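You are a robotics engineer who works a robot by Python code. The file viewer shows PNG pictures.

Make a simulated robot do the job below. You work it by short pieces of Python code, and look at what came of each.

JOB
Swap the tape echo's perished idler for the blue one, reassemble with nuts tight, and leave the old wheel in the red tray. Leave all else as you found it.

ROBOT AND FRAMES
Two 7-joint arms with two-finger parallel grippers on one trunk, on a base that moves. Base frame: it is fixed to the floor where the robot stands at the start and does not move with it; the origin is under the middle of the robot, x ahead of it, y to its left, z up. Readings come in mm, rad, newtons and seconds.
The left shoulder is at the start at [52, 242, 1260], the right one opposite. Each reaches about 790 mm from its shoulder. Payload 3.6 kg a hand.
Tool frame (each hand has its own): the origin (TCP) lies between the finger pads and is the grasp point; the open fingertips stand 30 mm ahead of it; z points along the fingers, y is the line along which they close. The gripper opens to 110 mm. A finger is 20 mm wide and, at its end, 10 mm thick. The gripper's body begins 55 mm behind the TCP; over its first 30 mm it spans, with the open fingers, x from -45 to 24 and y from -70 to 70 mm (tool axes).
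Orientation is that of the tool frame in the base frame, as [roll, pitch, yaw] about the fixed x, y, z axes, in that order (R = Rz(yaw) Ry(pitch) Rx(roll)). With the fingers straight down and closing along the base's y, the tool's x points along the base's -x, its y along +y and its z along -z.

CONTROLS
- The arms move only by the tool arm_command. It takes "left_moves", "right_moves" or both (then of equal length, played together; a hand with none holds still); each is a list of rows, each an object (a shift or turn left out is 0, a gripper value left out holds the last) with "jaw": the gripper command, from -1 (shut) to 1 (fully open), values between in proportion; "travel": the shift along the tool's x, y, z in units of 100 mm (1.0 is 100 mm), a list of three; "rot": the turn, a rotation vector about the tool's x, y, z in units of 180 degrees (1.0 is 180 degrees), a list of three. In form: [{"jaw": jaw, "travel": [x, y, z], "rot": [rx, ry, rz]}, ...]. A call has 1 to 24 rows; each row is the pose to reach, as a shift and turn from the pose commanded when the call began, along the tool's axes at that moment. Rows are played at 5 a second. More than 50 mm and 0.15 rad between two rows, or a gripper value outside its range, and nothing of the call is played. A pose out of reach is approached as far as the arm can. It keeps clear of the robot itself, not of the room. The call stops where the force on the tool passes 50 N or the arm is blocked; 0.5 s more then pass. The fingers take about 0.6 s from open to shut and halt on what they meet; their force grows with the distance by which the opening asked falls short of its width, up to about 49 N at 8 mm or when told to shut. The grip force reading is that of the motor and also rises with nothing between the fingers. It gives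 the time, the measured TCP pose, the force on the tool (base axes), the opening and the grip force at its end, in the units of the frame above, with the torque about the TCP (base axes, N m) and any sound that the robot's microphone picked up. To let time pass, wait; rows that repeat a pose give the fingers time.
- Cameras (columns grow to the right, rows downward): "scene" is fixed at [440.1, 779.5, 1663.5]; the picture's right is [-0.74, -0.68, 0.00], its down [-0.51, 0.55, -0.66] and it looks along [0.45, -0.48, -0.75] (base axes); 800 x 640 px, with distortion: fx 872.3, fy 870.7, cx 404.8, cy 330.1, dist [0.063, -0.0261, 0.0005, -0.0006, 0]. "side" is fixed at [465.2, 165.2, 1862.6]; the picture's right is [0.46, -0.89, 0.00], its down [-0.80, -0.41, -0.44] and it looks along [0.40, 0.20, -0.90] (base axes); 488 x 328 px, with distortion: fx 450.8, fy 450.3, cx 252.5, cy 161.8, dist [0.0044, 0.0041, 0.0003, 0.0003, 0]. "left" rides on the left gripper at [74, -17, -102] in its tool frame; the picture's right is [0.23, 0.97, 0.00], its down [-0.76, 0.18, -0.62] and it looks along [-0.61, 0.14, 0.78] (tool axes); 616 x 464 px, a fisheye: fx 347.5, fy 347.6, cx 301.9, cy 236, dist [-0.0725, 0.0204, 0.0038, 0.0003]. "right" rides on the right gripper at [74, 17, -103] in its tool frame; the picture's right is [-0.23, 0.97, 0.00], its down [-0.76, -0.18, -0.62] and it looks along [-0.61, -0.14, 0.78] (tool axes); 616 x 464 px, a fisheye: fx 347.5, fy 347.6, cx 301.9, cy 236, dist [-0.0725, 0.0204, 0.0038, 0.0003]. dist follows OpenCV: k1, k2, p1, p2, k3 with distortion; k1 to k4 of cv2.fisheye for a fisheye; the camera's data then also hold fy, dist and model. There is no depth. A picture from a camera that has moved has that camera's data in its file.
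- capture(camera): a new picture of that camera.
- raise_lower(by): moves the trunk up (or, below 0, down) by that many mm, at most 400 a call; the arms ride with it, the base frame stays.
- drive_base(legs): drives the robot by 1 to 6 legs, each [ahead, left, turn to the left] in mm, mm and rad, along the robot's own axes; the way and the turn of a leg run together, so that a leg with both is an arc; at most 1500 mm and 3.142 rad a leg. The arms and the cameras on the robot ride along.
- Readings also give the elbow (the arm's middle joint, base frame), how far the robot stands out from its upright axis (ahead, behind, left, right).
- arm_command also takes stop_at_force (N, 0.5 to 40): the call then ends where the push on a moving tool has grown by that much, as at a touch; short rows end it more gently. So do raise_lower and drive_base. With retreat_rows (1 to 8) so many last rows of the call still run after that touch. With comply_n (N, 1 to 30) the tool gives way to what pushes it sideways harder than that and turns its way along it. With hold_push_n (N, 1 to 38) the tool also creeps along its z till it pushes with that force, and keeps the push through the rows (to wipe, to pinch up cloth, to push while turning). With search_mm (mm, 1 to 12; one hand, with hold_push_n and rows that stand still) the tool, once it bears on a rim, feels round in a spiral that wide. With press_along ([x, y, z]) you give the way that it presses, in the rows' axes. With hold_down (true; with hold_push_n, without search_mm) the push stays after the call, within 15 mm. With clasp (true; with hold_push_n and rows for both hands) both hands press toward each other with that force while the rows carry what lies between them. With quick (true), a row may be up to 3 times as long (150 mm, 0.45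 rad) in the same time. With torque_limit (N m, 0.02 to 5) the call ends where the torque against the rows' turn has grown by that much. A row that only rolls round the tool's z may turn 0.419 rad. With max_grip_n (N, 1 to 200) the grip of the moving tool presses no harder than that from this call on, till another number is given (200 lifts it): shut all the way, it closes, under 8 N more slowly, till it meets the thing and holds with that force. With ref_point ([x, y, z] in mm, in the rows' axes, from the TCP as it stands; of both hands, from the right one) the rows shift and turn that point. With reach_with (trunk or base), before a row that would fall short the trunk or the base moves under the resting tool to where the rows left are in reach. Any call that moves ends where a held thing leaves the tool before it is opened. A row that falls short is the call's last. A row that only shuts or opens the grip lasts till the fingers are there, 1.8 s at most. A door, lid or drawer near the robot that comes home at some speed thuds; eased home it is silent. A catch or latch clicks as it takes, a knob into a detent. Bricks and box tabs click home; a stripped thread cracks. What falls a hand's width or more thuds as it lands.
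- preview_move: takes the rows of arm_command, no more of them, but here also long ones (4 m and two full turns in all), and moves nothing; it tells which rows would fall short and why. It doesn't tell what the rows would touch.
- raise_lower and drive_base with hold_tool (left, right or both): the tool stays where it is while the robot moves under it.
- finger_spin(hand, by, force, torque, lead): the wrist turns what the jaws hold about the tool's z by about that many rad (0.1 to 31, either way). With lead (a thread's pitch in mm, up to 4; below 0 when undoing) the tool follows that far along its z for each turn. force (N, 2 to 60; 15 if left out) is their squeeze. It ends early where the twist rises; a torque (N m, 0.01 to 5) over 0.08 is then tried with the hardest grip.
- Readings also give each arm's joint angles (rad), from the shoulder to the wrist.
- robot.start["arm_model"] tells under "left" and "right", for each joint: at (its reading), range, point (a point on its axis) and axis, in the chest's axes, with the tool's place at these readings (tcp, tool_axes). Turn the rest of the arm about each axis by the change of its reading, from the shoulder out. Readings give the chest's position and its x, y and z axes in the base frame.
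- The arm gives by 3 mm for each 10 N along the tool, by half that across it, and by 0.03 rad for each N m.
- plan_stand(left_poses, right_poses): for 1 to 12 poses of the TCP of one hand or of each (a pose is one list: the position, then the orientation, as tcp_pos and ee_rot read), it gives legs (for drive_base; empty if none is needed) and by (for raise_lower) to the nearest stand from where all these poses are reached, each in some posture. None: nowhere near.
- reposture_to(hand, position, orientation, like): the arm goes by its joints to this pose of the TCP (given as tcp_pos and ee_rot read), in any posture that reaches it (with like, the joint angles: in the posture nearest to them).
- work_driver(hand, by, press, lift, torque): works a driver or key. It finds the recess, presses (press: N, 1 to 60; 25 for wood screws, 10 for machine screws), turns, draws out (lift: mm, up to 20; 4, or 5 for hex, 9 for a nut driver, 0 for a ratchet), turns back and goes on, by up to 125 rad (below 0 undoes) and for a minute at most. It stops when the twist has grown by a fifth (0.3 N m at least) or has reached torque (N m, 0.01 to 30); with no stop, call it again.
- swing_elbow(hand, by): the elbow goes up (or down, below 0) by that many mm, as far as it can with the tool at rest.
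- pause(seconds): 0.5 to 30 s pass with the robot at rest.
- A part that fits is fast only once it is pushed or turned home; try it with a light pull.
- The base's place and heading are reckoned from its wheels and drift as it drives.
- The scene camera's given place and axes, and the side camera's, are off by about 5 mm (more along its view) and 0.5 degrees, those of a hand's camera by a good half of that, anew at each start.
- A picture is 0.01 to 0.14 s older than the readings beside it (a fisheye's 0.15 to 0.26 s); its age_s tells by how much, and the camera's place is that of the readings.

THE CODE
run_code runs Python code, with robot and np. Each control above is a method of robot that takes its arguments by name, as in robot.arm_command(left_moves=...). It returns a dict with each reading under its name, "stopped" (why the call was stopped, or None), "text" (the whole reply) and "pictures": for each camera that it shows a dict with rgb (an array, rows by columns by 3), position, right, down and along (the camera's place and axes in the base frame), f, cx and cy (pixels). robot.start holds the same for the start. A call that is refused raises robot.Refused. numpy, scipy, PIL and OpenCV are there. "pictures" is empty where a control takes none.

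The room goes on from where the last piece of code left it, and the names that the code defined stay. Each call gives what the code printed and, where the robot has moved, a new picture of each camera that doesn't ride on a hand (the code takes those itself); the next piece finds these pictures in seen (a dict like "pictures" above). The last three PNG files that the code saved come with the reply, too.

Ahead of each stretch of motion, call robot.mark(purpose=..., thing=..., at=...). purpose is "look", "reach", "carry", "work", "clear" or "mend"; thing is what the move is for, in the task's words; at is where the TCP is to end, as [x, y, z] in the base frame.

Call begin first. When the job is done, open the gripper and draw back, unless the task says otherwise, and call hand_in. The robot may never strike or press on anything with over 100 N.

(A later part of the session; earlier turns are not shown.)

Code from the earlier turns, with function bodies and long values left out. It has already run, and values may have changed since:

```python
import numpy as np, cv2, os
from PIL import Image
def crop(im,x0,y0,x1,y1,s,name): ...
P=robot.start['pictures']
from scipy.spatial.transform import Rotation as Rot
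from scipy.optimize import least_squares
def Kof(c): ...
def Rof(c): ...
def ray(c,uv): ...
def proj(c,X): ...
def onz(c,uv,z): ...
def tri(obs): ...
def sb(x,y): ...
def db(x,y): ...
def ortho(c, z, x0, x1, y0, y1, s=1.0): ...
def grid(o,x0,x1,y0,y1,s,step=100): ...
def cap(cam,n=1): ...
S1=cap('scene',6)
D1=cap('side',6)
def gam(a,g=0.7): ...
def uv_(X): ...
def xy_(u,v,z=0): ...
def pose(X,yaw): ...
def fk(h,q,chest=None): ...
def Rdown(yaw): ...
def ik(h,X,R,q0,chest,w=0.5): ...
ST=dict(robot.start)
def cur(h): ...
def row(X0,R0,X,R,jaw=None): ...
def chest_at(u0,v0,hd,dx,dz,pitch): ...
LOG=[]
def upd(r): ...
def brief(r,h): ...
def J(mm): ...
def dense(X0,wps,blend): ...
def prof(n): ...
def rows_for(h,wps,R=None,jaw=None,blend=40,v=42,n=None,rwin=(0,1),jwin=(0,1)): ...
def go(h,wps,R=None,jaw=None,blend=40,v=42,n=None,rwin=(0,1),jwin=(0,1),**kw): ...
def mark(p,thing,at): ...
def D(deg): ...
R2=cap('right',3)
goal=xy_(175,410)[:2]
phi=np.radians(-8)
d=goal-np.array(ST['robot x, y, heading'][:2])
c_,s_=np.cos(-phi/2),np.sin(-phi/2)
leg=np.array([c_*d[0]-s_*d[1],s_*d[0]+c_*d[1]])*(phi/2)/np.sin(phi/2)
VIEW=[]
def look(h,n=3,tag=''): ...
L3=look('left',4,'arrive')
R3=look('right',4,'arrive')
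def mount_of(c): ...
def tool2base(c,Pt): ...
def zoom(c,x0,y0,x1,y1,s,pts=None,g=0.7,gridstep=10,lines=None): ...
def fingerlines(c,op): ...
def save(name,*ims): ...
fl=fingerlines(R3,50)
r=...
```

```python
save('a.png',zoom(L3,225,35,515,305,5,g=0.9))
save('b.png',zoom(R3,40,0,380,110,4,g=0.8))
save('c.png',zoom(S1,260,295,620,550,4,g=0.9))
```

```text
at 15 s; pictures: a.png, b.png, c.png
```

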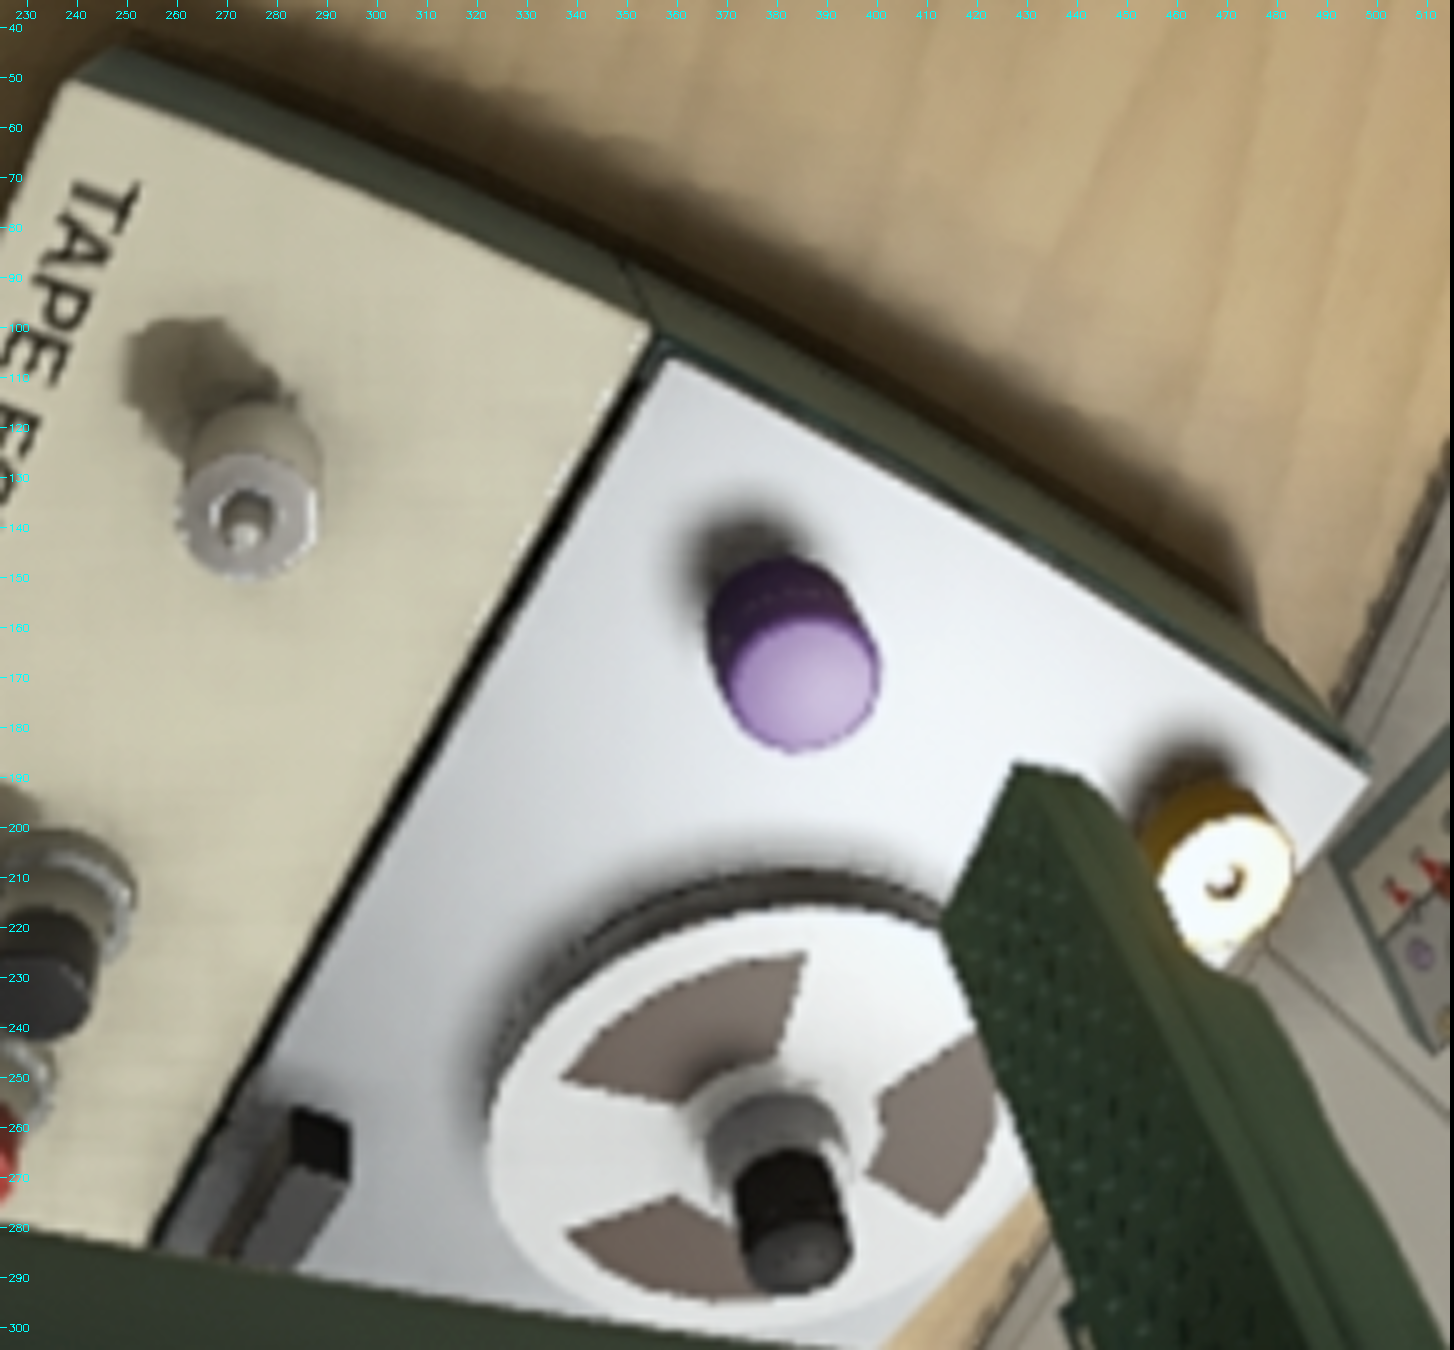

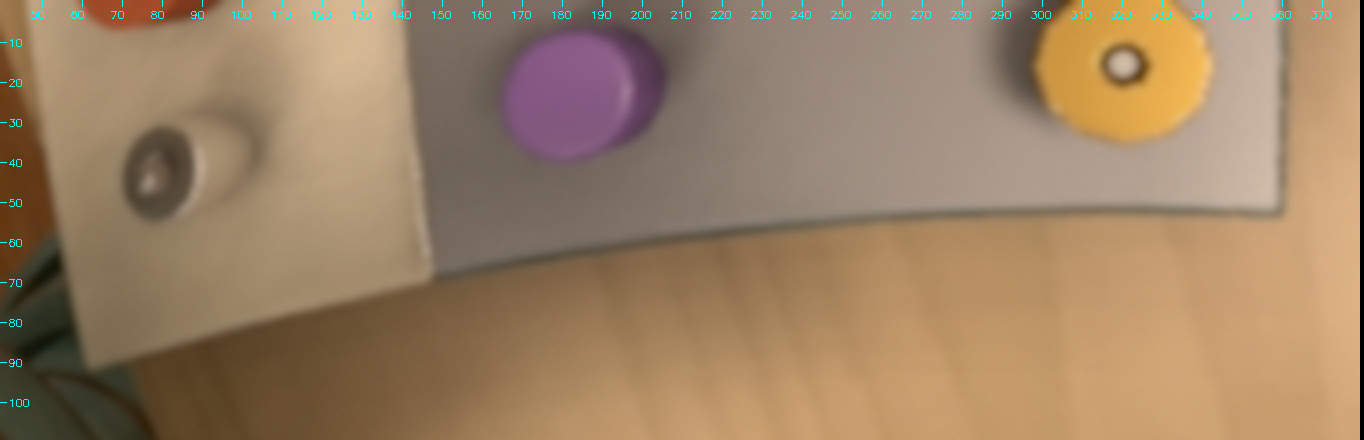

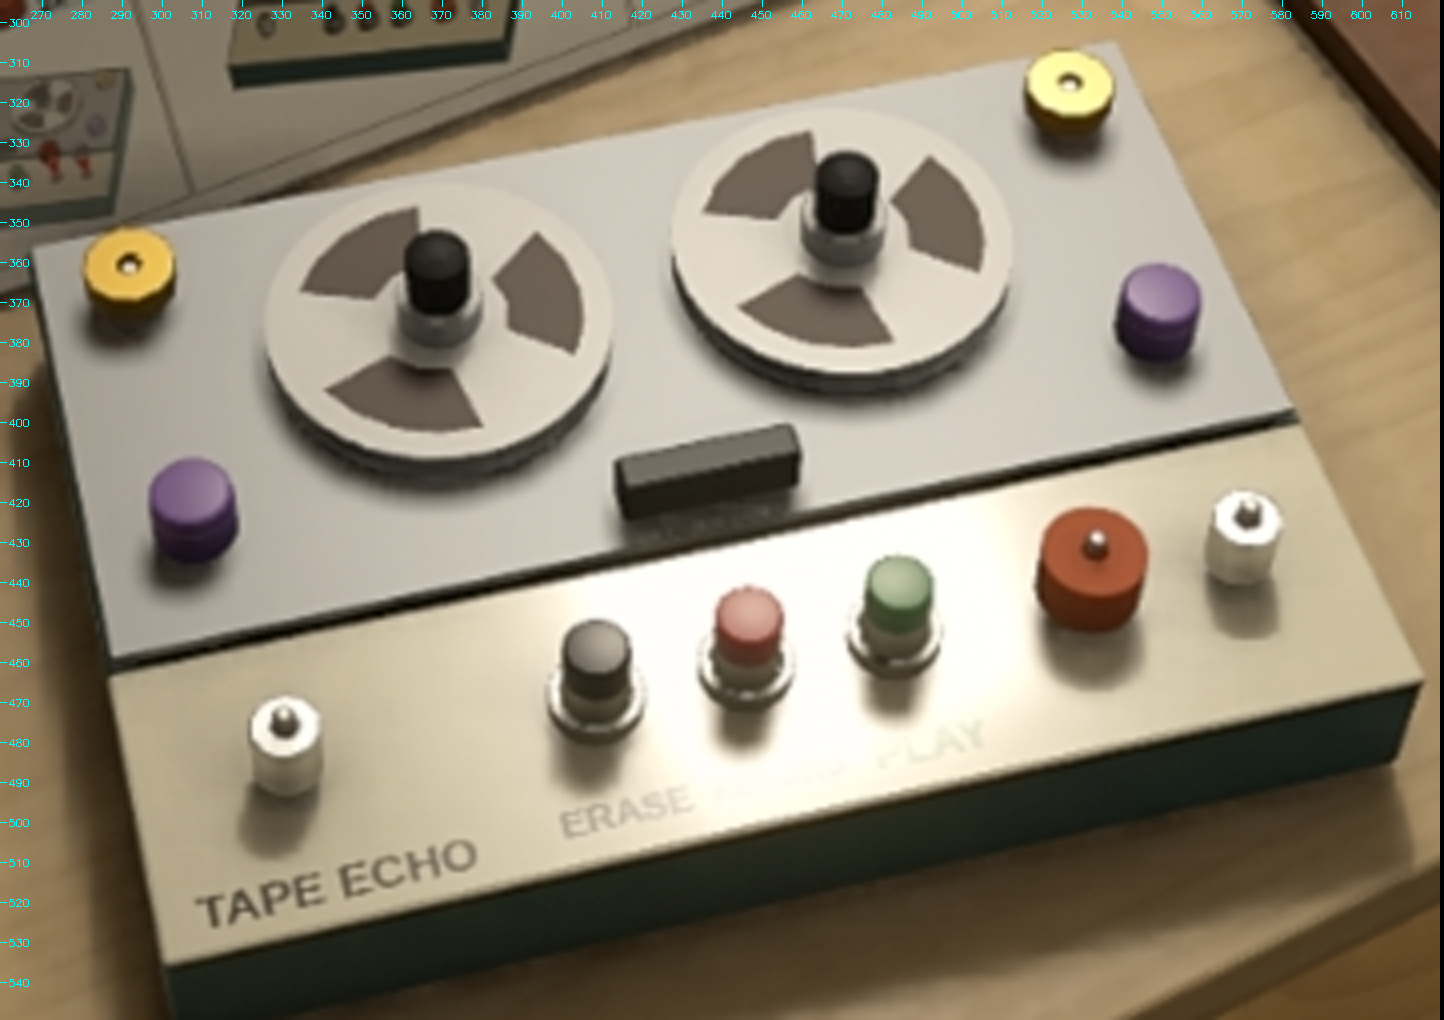

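```python
def Z(x0,y0,s): return lambda x,y:(x0+(x+.5)/s-.5,y0+(y+.5)/s-.5)
zl=Z(225,35,5);zs=Z(260,295,4);zr=Z(40,0,4);z2=Z(0,0,2)
S1['key']='S';D1['key']='D'
OBS=[] # (view,name,uv,sigma)
def add(c,d,sig=0.5):
    for k,p in d.items(): OBS.append((c,k,np.array(p,float),sig))
add(S1,{k:zs(*p) for k,p in dict(purL=(192.5,491.5),purR=(1161,293),nutL=(129,265),nutR=(1069,82),capL=(437.5,255),capR=(847,175),pFL=(164,966),pFR=(1422,680),pBL=(109,676),pBR=(1298,423),dFL=(107,659),dBL=(33,247),dBR=(1114,42),dFR=(1295,407),silL=(285.5,725),silR=(1247,518),w1=(325,389),w2=(482,427),w3=(575,354),w4=(418,206),hFL=(619,487),hBL=(615,459),hBR=(794,425),hFR=(801,450),hbFL=(623,519)).items()})
add(S1,dict(shBL=(224,381),shBR=(525,267),shTL=(136,128),shTR=(482,31),rib1=(597,217),rib1b=(546,165),rib2=(708,179),rib2b=(654,131)),1.2)
add(D1,{k:db(*p) for k,p in dict(nutL=(747,419),nutR=(933,709),capL=(757,508),capR=(835,631),purL=(658,465),purR=(834,760),pFL=(511,516),pFR=(706,888),dBL=(757,396),dBR=(978,731),pBL=(605,469),pBR=(808,826),shBL=(742,368),shBR=(1104,704),shTL=(890,62),shTR=(1358,430),rib1=(1273,806),rib1b=(1377,696)).items()},0.7)
add(L3,{k:zl(*p) for k,p in dict(purL=(805,685),nutL=(1225,880),capL=(797,1256),pFL=(65,80),pBL=(654,325),dFL=(668,355),dBL=(1371,775),silL=(249,517),w1=(807,953),w2=(560,1078),w3=(566,1235),w4=(942,1219),hFL=(295,1164),hBL=(350,1183),hbFL=(290,1105)).items()})
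add(L3,dict(shBL=z2(1033,257)),1.2)
add(R3,{k:zr(*p) for k,p in dict(purR=(568.5,97),nutR=(1123,65),silR=(159.5,173.5),pFR=(88,371),pBR=(432,279),dBR=(1279,209)).items()},0.6)
add(R3,dict(shBR=z2(945,173),rib1=z2(1001,417),rib1b=z2(1163,384)),1.2)
FING=[('left',110.3,1,-1,(175.3,134.5)),('left',110.3,-1,-1,(174,175.5)),('left',110.3,1,1,(427.5,186.5)),('left',110.3,-1,1,(412.5,219.5)),
('right',50,1,-1,(234.5,170.5)),('right',50,-1,-1,(248.3,206.5)),('right',50,1,1,(353.5,144.5)),('right',110,1,-1,(176.3,188.3)),('right',110,-1,-1,(190.8,220.8)),('right',110,1,1,(422.8,135.8))]
def orth(M): u,s,vt=np.linalg.svd(np.array(M));return u@vt
NOM={'left':(np.array([74,-17,-102.]),orth([[0.227,0.9739,-0.0025],[-0.7612,0.1758,-0.6243],[-0.6075,0.1437,0.7812]])),'right':(np.array([74,17,-103.]),orth([[-0.2277,0.9737,-0.0008],[-0.7618,-0.1786,-0.6227],[-0.6065,-0.1411,0.7825]]))}
GROUPS=[['purL','purR'],['nutL','nutR'],['capL','capR'],['pFL','pFR','pBL','pBR'],['dFL','dBL','dBR','dFR','hbFL'],['silL','silR'],['w1','w2','w3','w4'],['hFL','hBL','hBR','hFR'],['shBL','shBR'],['shTL','shTR'],['rib1','rib1b','rib2','rib2b']]
def setcam(c,pos,M):
    d={k:c[k] for k in('f','fy','cx','cy','dist','model')};d.update(position=pos,right=M[0],down=M[1],along=M[2],rgb=c['rgb']);return d
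def avgpose(c):
    # mean of the TCP reading and of the TCP implied by the camera's place
    X,R=c['tcp'];p,M=NOM[c['hand']]
    R2_=Rof(c).T@M;X2=np.array(c['position'])-R2_@p
    return (X+X2)/2,orth(R+R2_)
PT={};CAL={}
def BA(verbose=True,spos=0.8,srot=0.002):
    views=[];[views.append(c) for c,_,_,_ in OBS if not any(c is v for v in views)]
    names=sorted({k for _,k,_,_ in OBS});nv=len(views)
    vi=[[i for i,v in enumerate(views) if v is c][0] for c,_,_,_ in OBS]
    base=[avgpose(c) if 'hand' in c else (np.array(c['position']),Rof(c)) for c in views]
    idx=[[j for j in range(len(OBS)) if vi[j]==i] for i in range(nv)]
    ni={k:i for i,k in enumerate(names)}
    for k in names:
        if k not in PT:
            o=[(c,p) for c,n,p,_ in OBS if n==k]
            PT[k]=tri(o)[0] if len(o)>1 else onz(o[0][0],o[0][1],900)
    def unpack(x):
        mo={h:(NOM[h][0]+x[6*i:6*i+3],Rot.from_rotvec(x[6*i+3:6*i+6]/1000).as_matrix()@NOM[h][1]) for i,h in enumerate(['left','right'])}
        cams=[];tc=[]
        for i,c in enumerate(views):
            e=x[15+6*i:21+6*i];dR=Rot.from_rotvec(e[3:]/1000).as_matrix()
            if 'hand' in c:
                X,R=base[i][0]+e[:3],dR@base[i][1];p,M=mo[c['hand']];cams.append(setcam(c,X+R@p,M@R.T));tc.append((X,R))
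            else: cams.append(setcam(c,base[i][0]+e[:3],dR@base[i][1]));tc.append(None)
        return mo,cams,tc,x[15+6*nv:].reshape(-1,3)
    def res(x,det=False):
        mo,cams,tc,Pp=unpack(x);out=[];dd=[]
        for i in range(nv):
            e=proj(cams[i],Pp[[ni[OBS[j][1]] for j in idx[i]]])-np.array([OBS[j][2] for j in idx[i]])
            out.append((e/np.array([OBS[j][3] for j in idx[i]])[:,None]).ravel());dd.append(e)
            s=x[15+6*i:21+6*i];out.append(s/(np.r_[[spos]*3,[srot*1000]*3] if 'hand' in views[i] else np.r_[[8]*3,[10]*3]))
        ff=[]
        for h,op,sx,sy,p in FING:
            e=proj(setcam(L3,*mo[h]),[sx*(10+x[12]),sy*(op/2+x[13]),30+x[14]])-p;out.append(e/0.7);ff.append(e)
        out.append(x[:12]/np.tile([3,3,3,5,5,5],2));out.append(x[12:15]/0.5)
        for g in GROUPS:
            z=np.array([Pp[ni[k],2] for k in g if k in ni])
            if len(z): out.append((z-z.mean())/0.1)
        return (dd,ff) if det else np.concatenate(out)
    x0=np.r_[np.zeros(15+6*nv),np.array([PT[k] for k in names]).ravel()]
    s=least_squares(res,x0,loss='soft_l1',f_scale=2,x_scale='jac',max_nfev=40)
    mo,cams,tc,Pp=unpack(s.x);CAL.update(mo)
    cov=np.linalg.pinv(s.jac.T@s.jac);sd=np.sqrt(np.diag(cov))
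    for k in names: PT[k]=Pp[ni[k]].copy()
    for c,cc,t in zip(views,cams,tc): c['fit']=cc;c['tcpfit']=t
    if verbose:
        dd,ff=res(s.x,True);print('cost',s.cost,'mounts',s.x[:12],'sd',sd[:12],'fing',s.x[12:15]);print(np.array(ff).ravel())
        for i in range(nv):
            print(views[i].get('key',views[i].get('tag')),s.x[15+6*i:21+6*i],'rms %.2f'%np.sqrt((dd[i]**2).mean()),[(OBS[j][1],np.round(e,1).tolist()) for j,e in zip(idx[i],dd[i]) if np.abs(e).max()>1.2])
    return {k:sd[15+6*nv+3*ni[k]:][:3] for k in names}
import time;t0=time.time();sd=BA();print(time.time()-t0)
for k in sorted(PT): print(k,PT[k],sd[k])
```

```text
cost 33.81209826482995 mounts [-4.87  0.48  3.34 -0.23  0.79 -2.62 -3.61  0.53  1.72  1.9  -1.86 -3.04] sd [0.72 0.69 0.99 4.1  3.85 2.4  0.85 0.64 1.17 4.61 3.78 2.83] fing [-0.31  0.84 -0.1 ]
[ 0.29  0.49 -0.47 -0.79  0.48 -0.14 -0.45  0.51  0.44  0.82  0.25  0.77  0.31  1.27 -0.82 -1.17  0.52 -0.72 -0.73 -1.15]
S [-10.58  -5.03   6.2    4.32  -0.32  -2.09] rms 0.33 []
D [-1.36 -6.44  1.97 -1.98  0.74  2.74] rms 0.43 [('dBR', [-0.3, -1.3])]
arrive [ 0.24 -0.18 -0.59  0.19  0.09  0.26] rms 0.21 []
arrive [-0.14  0.29  0.5  -0.33 -0.17 -0.22] rms 0.35 []
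12.472416400909424
capL [859.6  363.35 937.24] [0.89 1.19 1.75]
capR [796.44 266.66 937.24] [1.01 1.25 1.75]
dBL [967.97 418.43 901.09] [1.35 1.12 1.79]
dBR [789.63 146.46 901.07] [0.91 1.2  1.79]
dFL [850.76 495.88 901.09] [0.9  0.95 1.79]
dFR [671.51 223.29 901.09] [1.1  1.36 1.79]
hBL [789.55 369.87 916.24] [0.84 1.11 1.77]
hBR [761.47 329.17 916.25] [1.01 1.18 1.78]
hFL [781.89 375.72 916.26] [0.84 1.09 1.77]
hFR [754.81 334.19 916.25] [1.   1.17 1.78]
hbFL [780.68 375.06 901.1 ] [0.88 1.08 1.79]
nutL [933.76 410.99 915.4 ] [1.13 1.12 1.8 ]
nutR [782.3  180.49 915.4 ] [0.86 1.08 1.8 ]
pBL [850.01 497.88 894.84] [0.89 0.94 1.62]
pBR [669.43 223.31 894.86] [0.99 1.09 1.61]
pFL [779.19 543.84 894.84] [0.88 0.97 1.61]
pFR [599.21 268.95 894.83] [1.15 1.13 1.61]
purL [863.95 452.5  917.05] [0.87 0.97 1.65]
purR [715.87 227.26 917.05] [0.87 1.02 1.65]
rib1 [849.58 -73.2  857.66] [1.8  2.92 3.43]
rib1b [ 968.74 -118.31  857.66] [2.44 3.3  3.43]
rib2 [ 778.43 -249.27  857.66] [2.76 4.82 3.43]
rib2b [ 896.8  -295.64  857.66] [3.2  5.19 3.43]
shBL [1009.63  455.43  854.64] [2.4  1.52 3.16]
shBR [865.69  66.   854.64] [1.67 2.07 3.16]
shTL [1150.32  403.62 1114.89] [2.82 1.86 2.43]
shTR [1005.33   11.47 1114.89] [2.31 2.43 2.43]
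silL [794.88 485.78 917.32] [0.81 0.92 1.61]
silR [655.1  273.39 917.32] [1.   1.08 1.61]
w1 [865.27 402.59 911.12] [0.94 1.06 1.79]
w2 [825.32 383.18 911.11] [0.86 1.07 1.79]
w3 [823.69 347.67 911.12] [0.88 1.15 1.79]
w4 [891.73 339.26 911.12] [1.05 1.23 1.79]
at 15 s; pictures: none, as the robot has not moved
```

```python
EST={'left':L3['tcpfit'],'right':R3['tcpfit']}
def meas(h): return np.array(ST[h+'_tcp_pos'],float),Rot.from_euler('xyz',ST[h+'_ee_rot']).as_matrix()
def cur(h): return EST[h]
def apply_row(X0,R0,rw): return X0+R0@np.array(rw.get('travel',[0,0,0]))*100,R0@Rot.from_rotvec(np.array(rw.get('rot',[0,0,0]))*np.pi).as_matrix()
DEV=[]
def brief(r,h):
    X,R=meas(h);e=Rot.from_matrix(R).as_euler('xyz');Xe,Re=EST[h]
    dr=Rot.from_matrix(R@Re.T).as_rotvec()*1000
    print(h,'t',r.get('t'),'meas',X,'yaw %.1f'%(((np.degrees(e[2]))%360)-180),'meas-cmd',X-Xe,dr.round(0),'F',r.get(h+'_ft_force'),'T',r.get(h+'_torque'),'open',r.get(h+'_opening'),'grip',r.get(h+'_grip_force'),'stopped',r.get('stopped'))
    known=('t:','left_','right_','trunk travel','robot x','stands out','chest ','left joints allow','right joints allow')
    for l in r['text'].split('\n'):
        if not l.startswith(known): print('   >>',l)
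def send(rows,**kw):
    # rows: dict hand -> list
    r=upd(robot.arm_command(**{h+'_moves':v for h,v in rows.items()},**kw))
    for h,v in rows.items():
        if r['stopped'] or any(k in kw for k in('hold_push_n','comply_n')): EST[h]=meas(h)
        else: EST[h]=apply_row(*EST[h],v[-1])
        brief(r,h)
    return r
def go(h,wps,R=None,jaw=None,blend=40,v=42,n=None,rwin=(0,1),jwin=(0,1),**kw):
    rows=rows_for(h,wps,R,jaw,blend,v,n,rwin,jwin)
    assert len(rows)<=24,len(rows)
    return send({h:rows},**kw)
def look(h,n=3,tag=''):
    c=cap(h,n);c['hand']=h;c['tcp']=meas(h);c['cmd']=EST[h];c['open']=ST[h+'_opening'];c['tag']=tag;VIEW.append(c)
    Xa,Ra=avgpose(c);p,M=CAL[h];c['cal']=setcam(c,Xa+Ra@p,M@Ra.T);c['tool']=setcam(c,p,M)
    X2=2*Xa-c['tcp'][0];R2_=Rof(c).T@NOM[h][1]
    print('   look',len(VIEW)-1,tag,'campose-cmd',X2-EST[h][0],(Rot.from_matrix(R2_@EST[h][1].T).as_rotvec()*1000).round(0))
    return c
def circ(C,r,n=48,a0=0,a1=2*np.pi):
    a=np.linspace(a0,a1,n);return np.array(C)+r*np.c_[np.cos(a),np.sin(a),0*a]
RW=D(-123.3)
hov=np.r_[PT['purL'][:2],960]
mark('reach','left purple knob',hov-[0,0,26])
r=go('left',[hov+[-8,6,20],hov],RW,42,v=30)
c=look('left',4,'purL hover')
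save('a.png',zoom(c,170,60,450,300,5,g=0.9,lines=[proj(c['cal'],circ(PT['purL'],10.5)),proj(c['cal'],circ(PT['purL']-[0,0,16],10.5))]))
crop(gam(c['rgb'],.8),0,0,616,464,2,'b.png')
```

```text
left t 16.8 meas [863.8 453.2 959.9] yaw -123.2 meas-cmd [-0.15  0.7  -0.1 ] [-1. -1.  1.] F [-1.0, 0.0, -0.1] T [0.02, 0.03, -0.02] open 41.6 grip 0.1 stopped None
   look 2 purL hover campose-cmd [0.25 0.95 1.71] [2. 1. 2.]
at 17 s; pictures: scene, side, a.png, b.png
```

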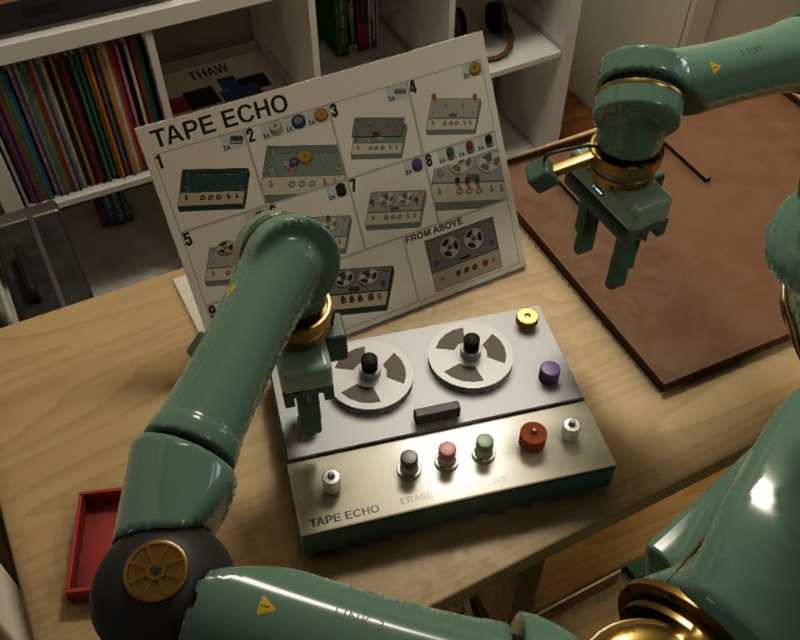

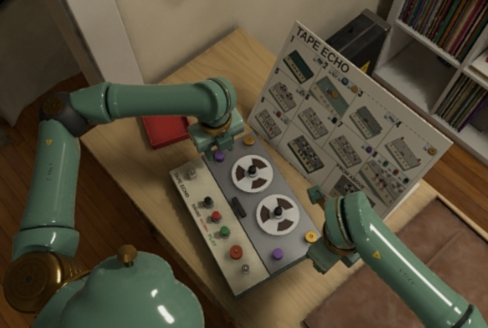

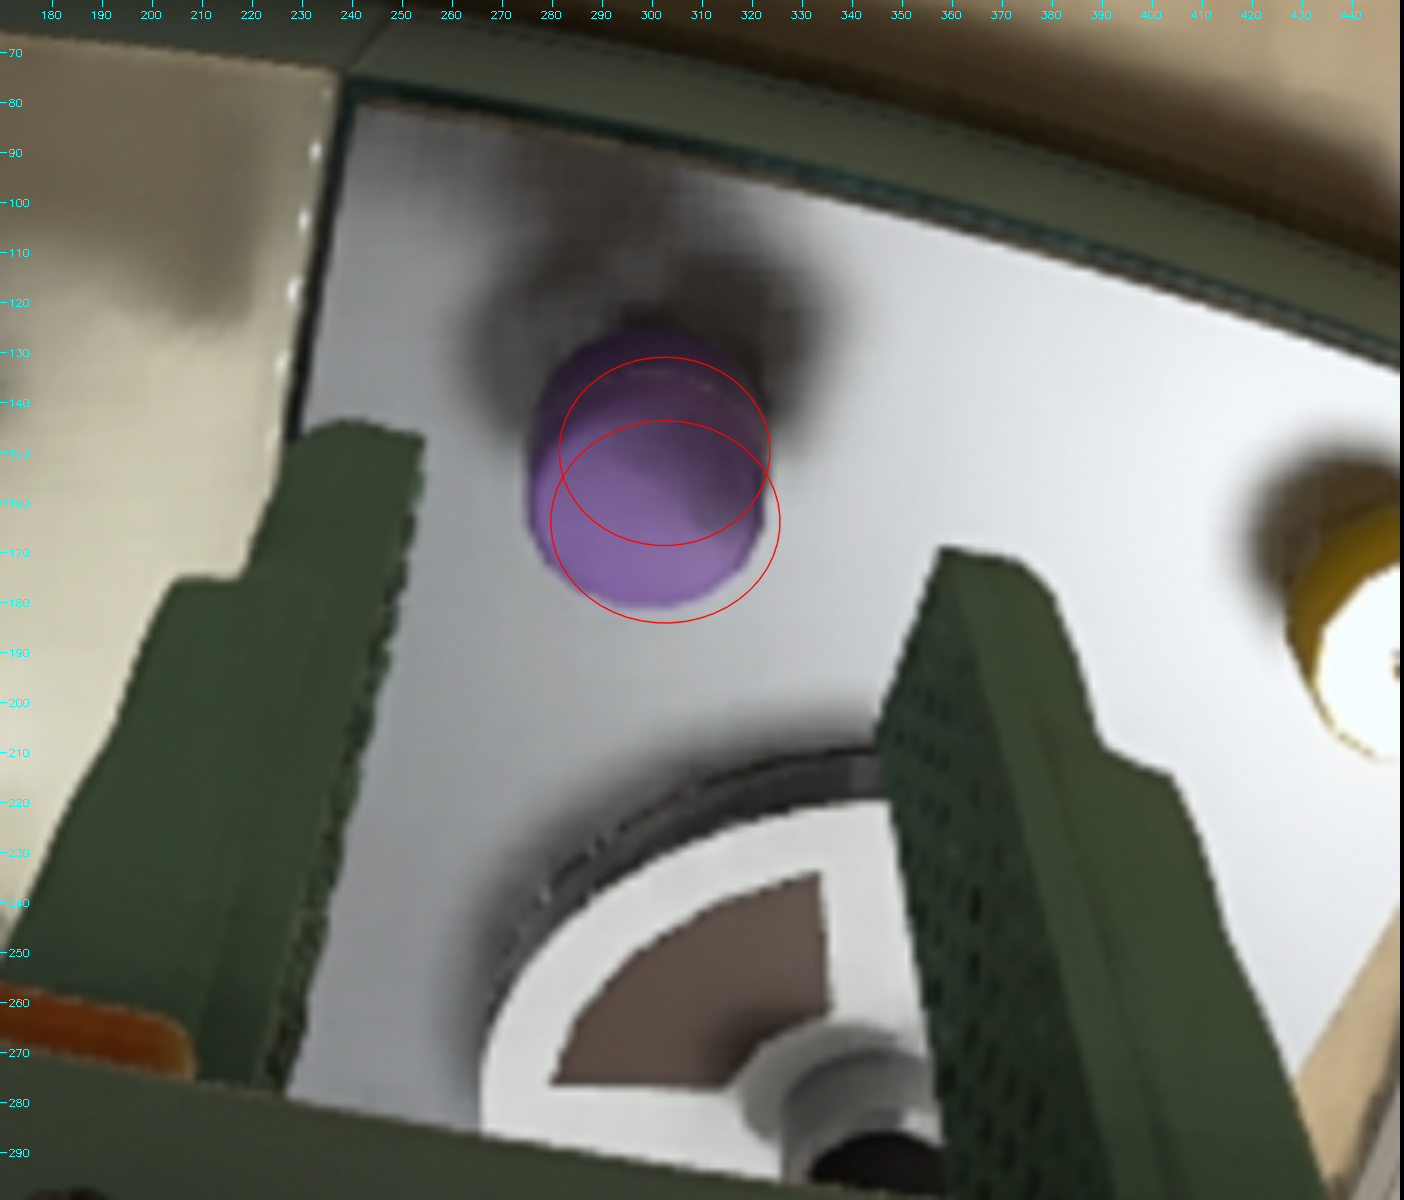

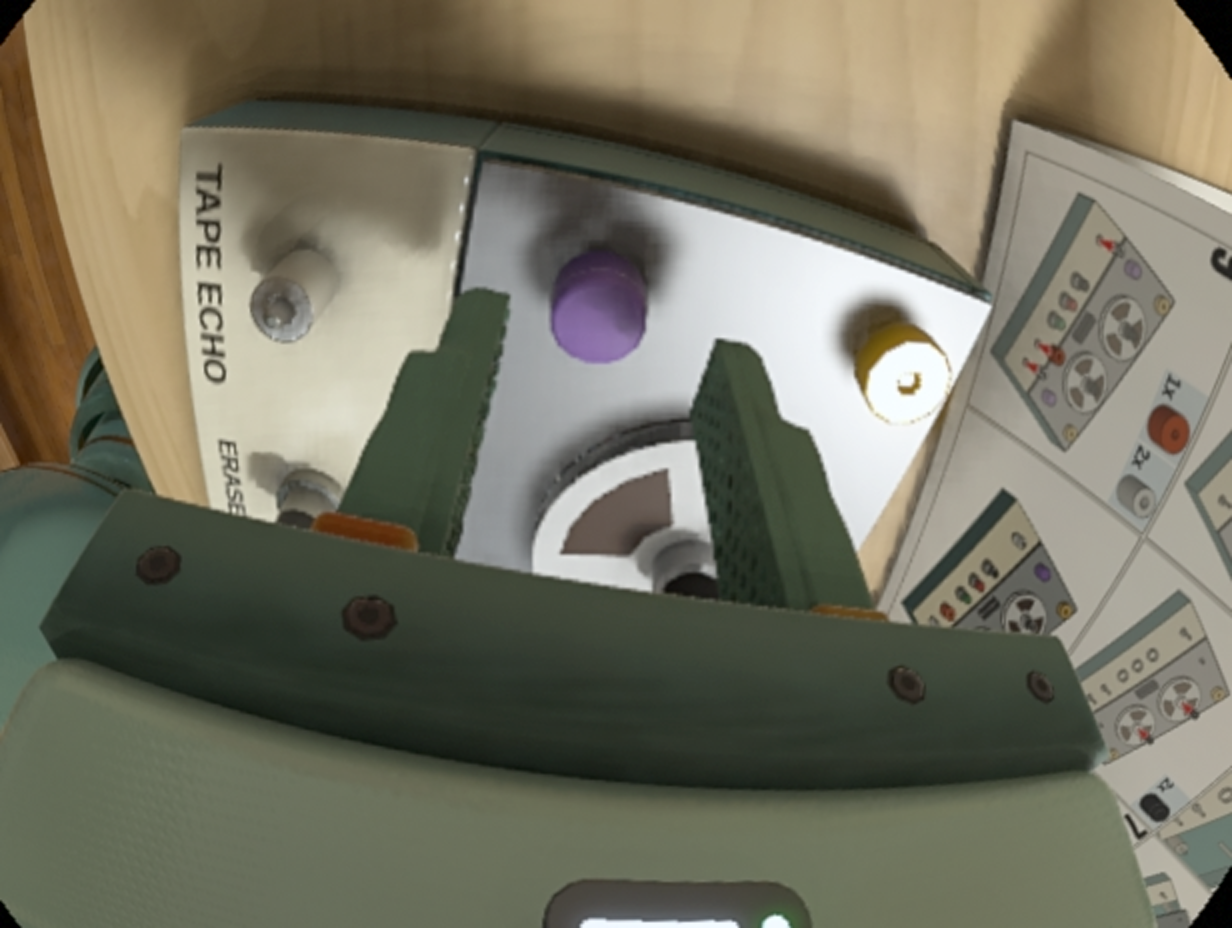

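```python
z5=Z(170,60,5)
add(c,{k:z5(*p) for k,p in dict(purL=(647.5,503),pBL=(338,72),dFL=(357,100),w1=(820,871),w2=(549,1085)).items()})
add(c,{k:z2(*p) for k,p in dict(nutL=(909,382),silL=(282,309),dBL=(991,303),pFL=(184,128)).items()},0.6)
add(c,dict(shBL=z2(1014,121)),1.2)
FING+= [('left',41.6,1,-1,z5(424,437)),('left',41.6,1,1,z5(941,547)),('left',41.6,-1,1,z5(873,742))]
sd=BA()
for k in ['purL','nutL','capL','dFL','pFL','w1','purR','nutR','shBL']: print(k,PT[k],sd[k])
def intool(c,X): Xt,Rt=c['tcpfit'];return Rt.T@(X-Xt)
print(c['tcpfit'][0],intool(c,PT['purL']),Rot.from_matrix(c['tcpfit'][1]@RW.T).as_rotvec()*1000)
```

```text
cost 47.04514076838572 mounts [-4.73  0.95  2.9  -2.64  2.81 -0.47 -3.33  0.72  0.94  0.73 -1.32 -1.62] sd [0.66 0.58 0.92 3.93 3.52 2.23 0.77 0.62 1.   4.47 3.65 2.73] fing [-0.16  1.06 -0.06]
[ 0.02  0.36 -0.78 -0.44  0.47  0.22 -0.68  1.34  0.25  0.71  0.17  1.04  0.47  1.22 -0.67 -1.43  0.77 -0.61 -0.91 -1.06  0.4   0.34 -0.06 -0.29  0.23 -1.64]
S [-9.77 -4.41  7.97  6.1  -0.42 -0.18] rms 0.34 []
D [-0.93 -6.19  3.15 -1.64  1.79  3.65] rms 0.42 [('dBR', [-0.2, -1.2])]
arrive [-0.06  0.64 -0.2  -0.34 -0.07  0.76] rms 0.31 []
arrive [-0.09  0.6   0.56  0.04 -0.12 -0.17] rms 0.32 []
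purL hover [ 0.24 -1.41 -0.45  0.94  0.24 -0.34] rms 0.33 []
purL [863.74 454.11 917.43] [0.61 0.82 1.34]
nutL [933.93 412.15 915.36] [0.83 1.02 1.51]
capL [859.51 364.68 937.55] [0.73 1.13 1.5 ]
dFL [850.71 496.86 900.84] [0.63 0.8  1.4 ]
pFL [778.95 545.02 895.5 ] [0.72 0.86 1.32]
w1 [864.95 404.19 911.87] [0.63 0.89 1.38]
purR [715.92 228.21 917.43] [0.84 0.99 1.34]
nutR [782.58 181.35 915.36] [0.82 1.05 1.51]
shBL [1009.81  457.32  854.35] [2.08 1.32 2.99]
[864.24 451.91 960.35] [ 1.52 -1.58 42.93] [1.37 0.14 1.28]
at 17 s; pictures: none, as the robot has not moved
```

```python
def grasp(h,dxy,dz,force=30,R=None,hold=2,**kw):
    X0,R0=cur(h);X=X0+R0@np.array([dxy[0],dxy[1],0]);X[2]-=dz
    R=R0 if R is None else R
    n=max(3,int(np.ceil(dz/14))+1)
    rows=[]
    for i,f in enumerate(prof(n)):
        g=min(1,f*1.8);Xi=X0+(X-X0)*np.array([g,g,f])
        rows.append(row(X0,R0,Xi,R0@Rot.from_rotvec(Rot.from_matrix(R0.T@R).as_rotvec()*g).as_matrix()))
    rows+= [row(X0,R0,X,R)]+[row(X0,R0,X,R,-1)]*hold
    return send({h:rows},max_grip_n=force,**kw)
def ftool(h):
    R=cur(h)[1];return R.T@np.array(ST[h+'_ft_force']),R.T@np.array(ST[h+'_torque'])
r=grasp('left',(1.5,-1.6),26);print(ftool('left'))
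c=look('left',4,'purL grip')
save('a.png',zoom(c,210,110,400,300,6,g=0.7))
```

```text
left t 18.9 meas [863.7 454.9 933.9] yaw -123.0 meas-cmd [ 0.27  0.27 -0.1 ] [-1.  1.  5.] F [2.8, 0.5, 2.1] T [0.0, 0.01, -0.01] open 22.0 grip 29.3 stopped None
(array([ 1.96,  2.07, -2.1 ]), array([ 0.01, -0.01,  0.01]))
   look 3 purL grip campose-cmd [ 0.96 -0.57  1.39] [0. 5. 4.]
at 19 s; pictures: scene, side, a.png
```

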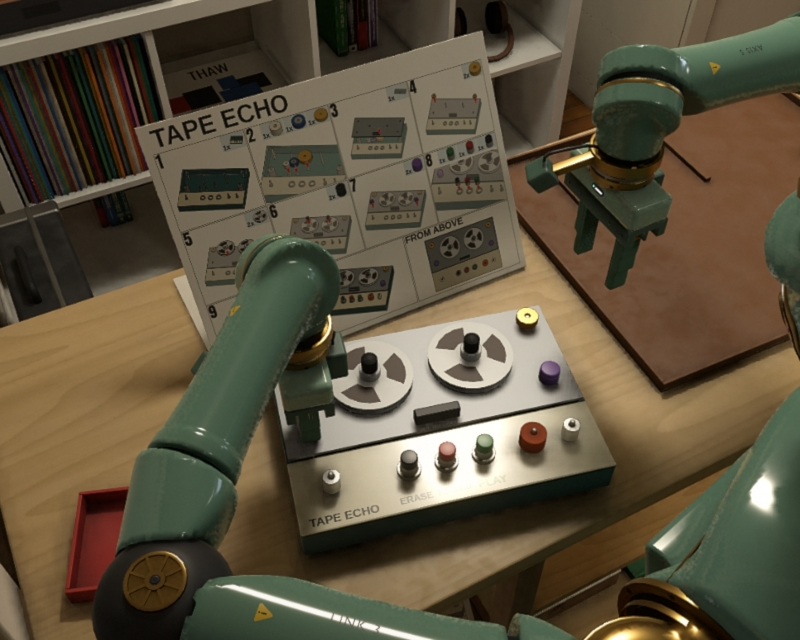

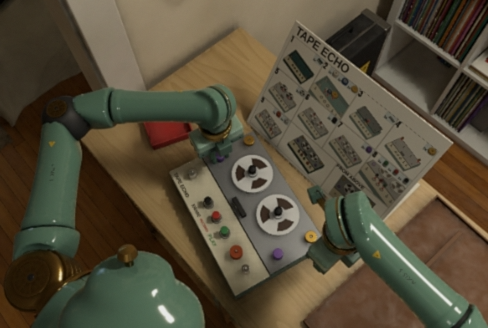

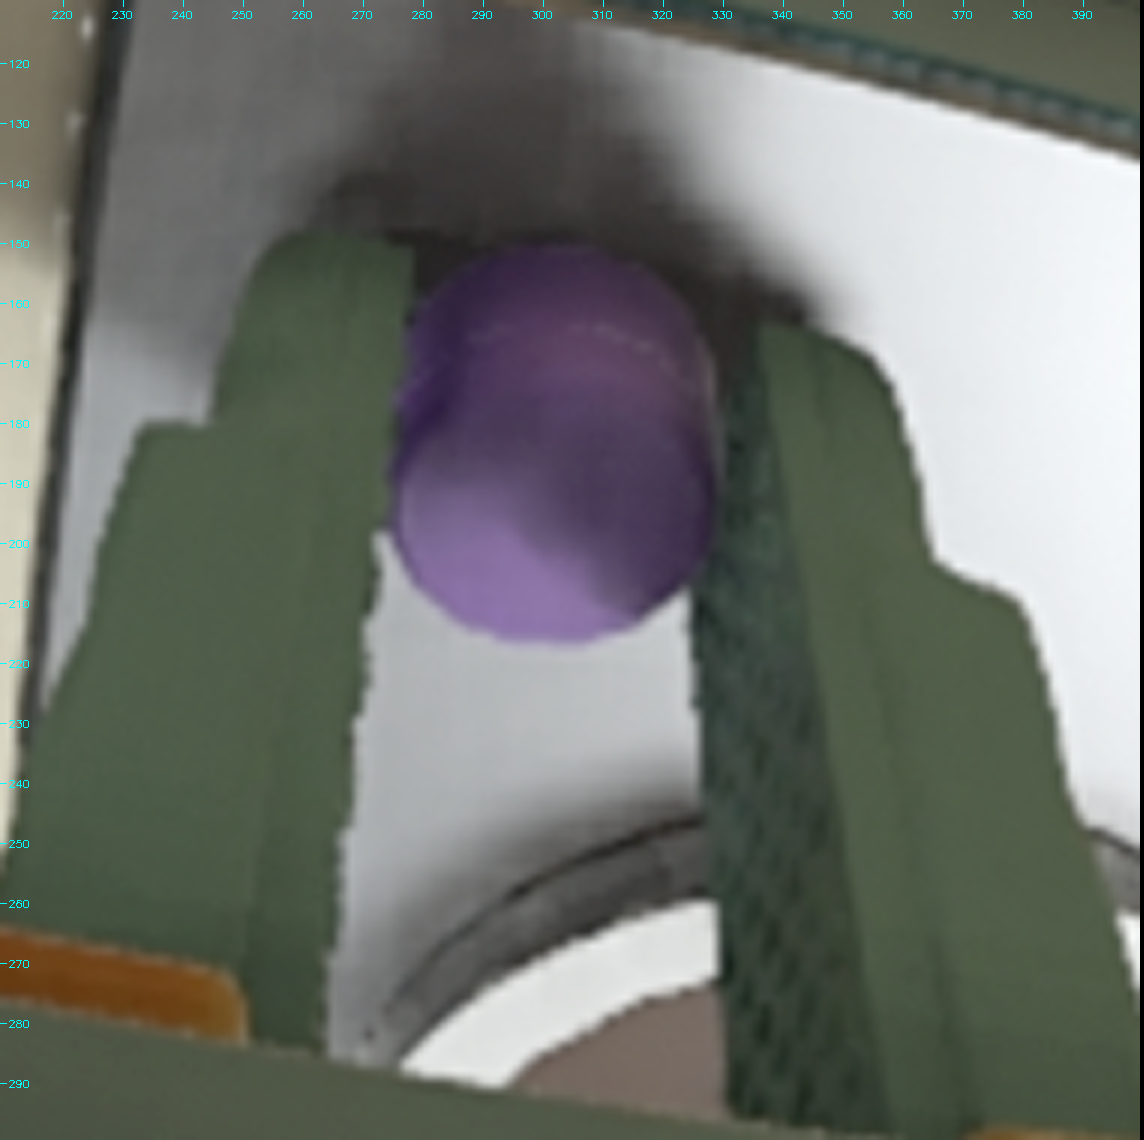

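```python
REC={}
def seat(name,h):
    X,R=cur(h);F=np.array(ST[h+'_ft_force'])
    REC[name]=dict(h=h,seat=(X+np.r_[F[:2]*0.15,0],R.copy()),seatmeas=meas(h),seatview=VIEW[-1],width=ST[h+'_opening'])
seat('purL','left')
X=REC['purL']['seat'][0]
mark('work','left purple knob',X+[0,0,28])
r=go('left',[X+[0,0,1],X+[0,0,28]],blend=0.5,v=10,stop_at_force=22)
c=look('left',4,'purL lifted');REC['purL']['upview']=c;REC['purL']['up']=cur('left')
s=cap('scene',3);d=cap('side',3)
save('a.png',zoom(c,210,70,400,260,5,g=0.7))
save('b.png',zoom(s,270,370,350,470,8,g=0.7),zoom(d,195,125,245,175,12,g=0.7))
```

```text
left t 21.3 meas [863.4 455.6 960.5] yaw -123.0 meas-cmd [-0.45  0.9  -1.5 ] [-1.  2.  5.] F [-0.8, -0.4, -0.3] T [0.02, 0.02, 0.02] open 22.0 grip 28.7 stopped None
   >> heard: pop
   look 4 purL lifted campose-cmd [-0.12 -0.6  -0.07] [0. 6. 2.]
at 21 s; pictures: scene, side, a.png, b.png
```

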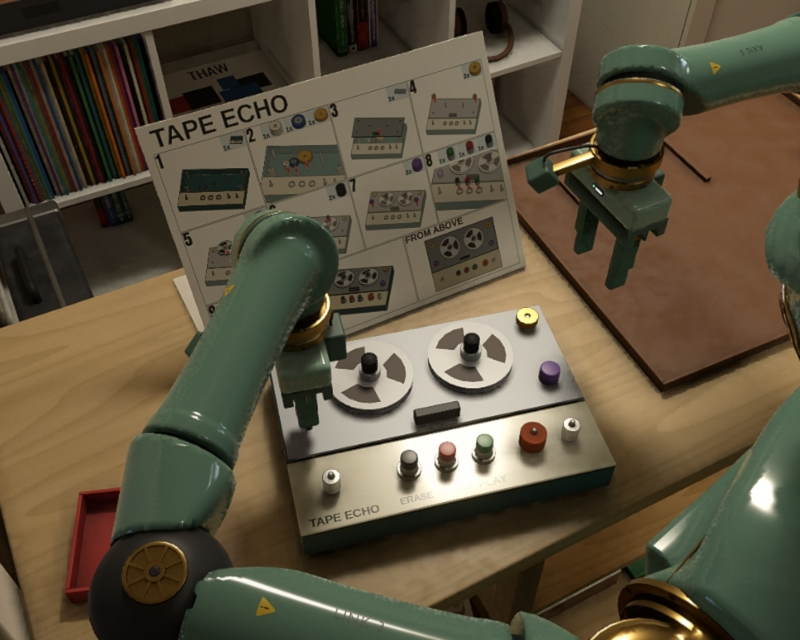

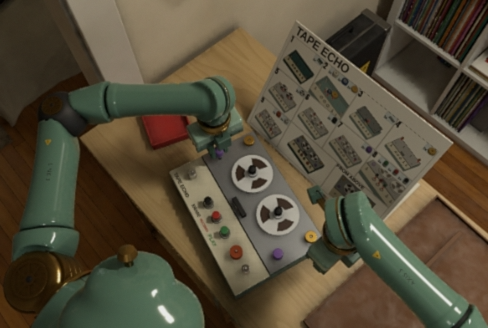

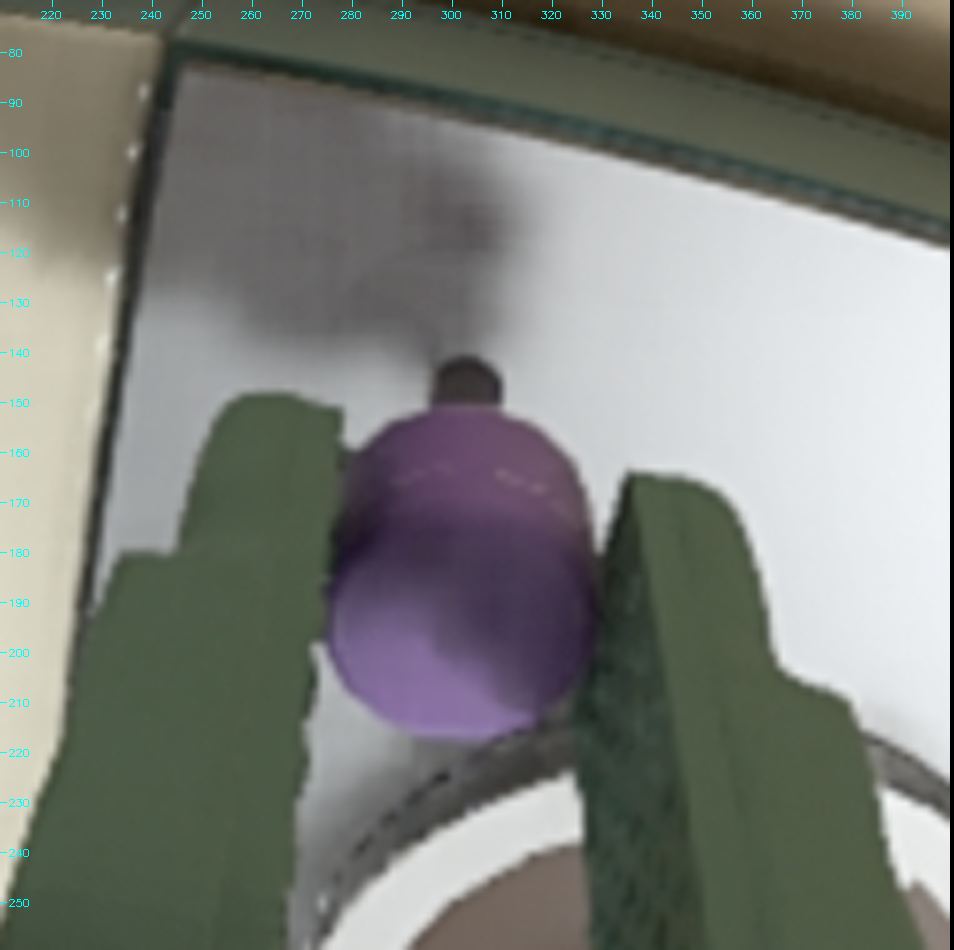

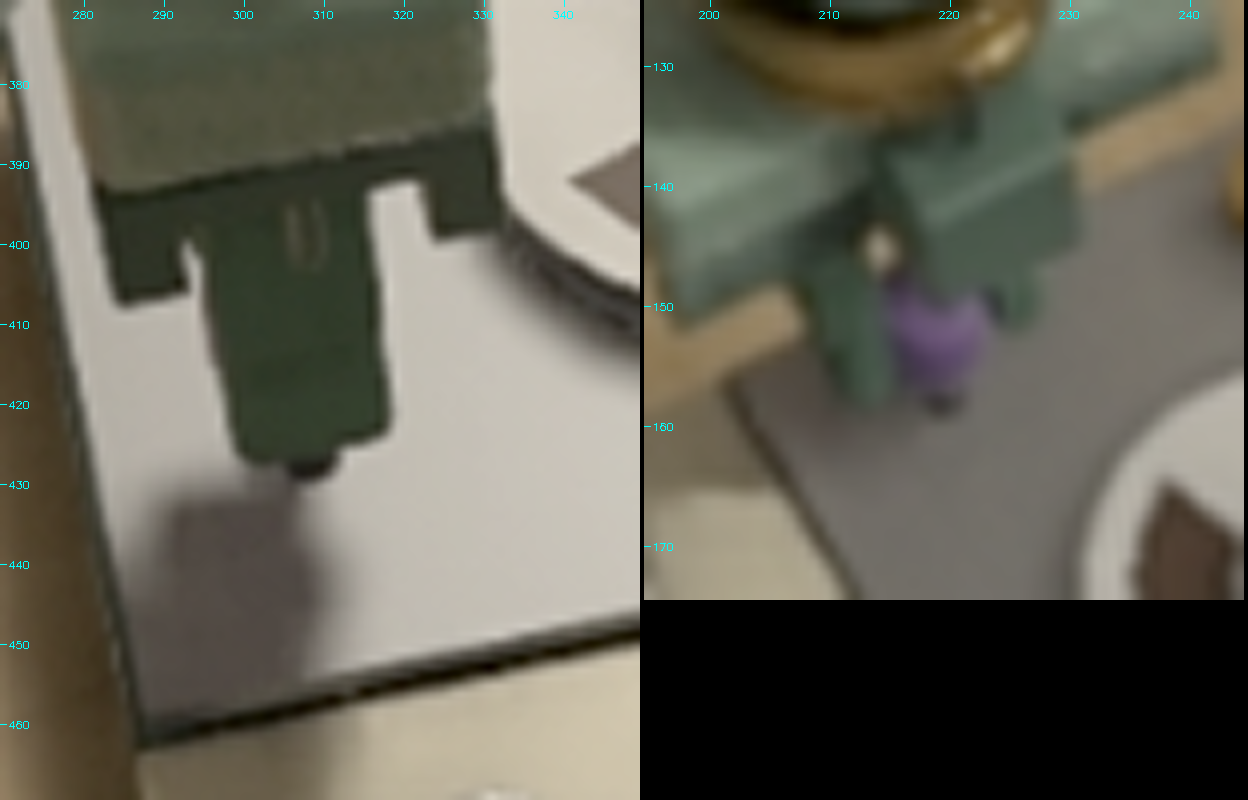

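```python
pl=np.array([836,563,930.]);X=cur('left')[0]
mark('carry','left purple knob',[836,563,886])
r=go('left',[X+[0,0,22],np.r_[pl[:2],982],pl],blend=30)
c=look('left',4,'purL over table')
s=cap('scene',3);d=cap('side',3)
save('a.png',zoom(c,150,50,450,310,4,g=0.7))
save('b.png',zoom(s,200,390,350,520,6,g=0.7),zoom(d,165,110,245,175,8,g=0.7))
```

```text
left t 23.2 meas [834.2 564.3 929.3] yaw -123.1 meas-cmd [-1.8  1.3 -0.7] [-3. -0.  3.] F [0.1, 0.5, -0.4] T [-0.02, 0.01, 0.02] open 22.0 grip 29.5 stopped None
   look 5 purL over table campose-cmd [-0.58  0.19  1.  ] [2. 3. 3.]
at 23 s; pictures: scene, side, a.png, b.png
```

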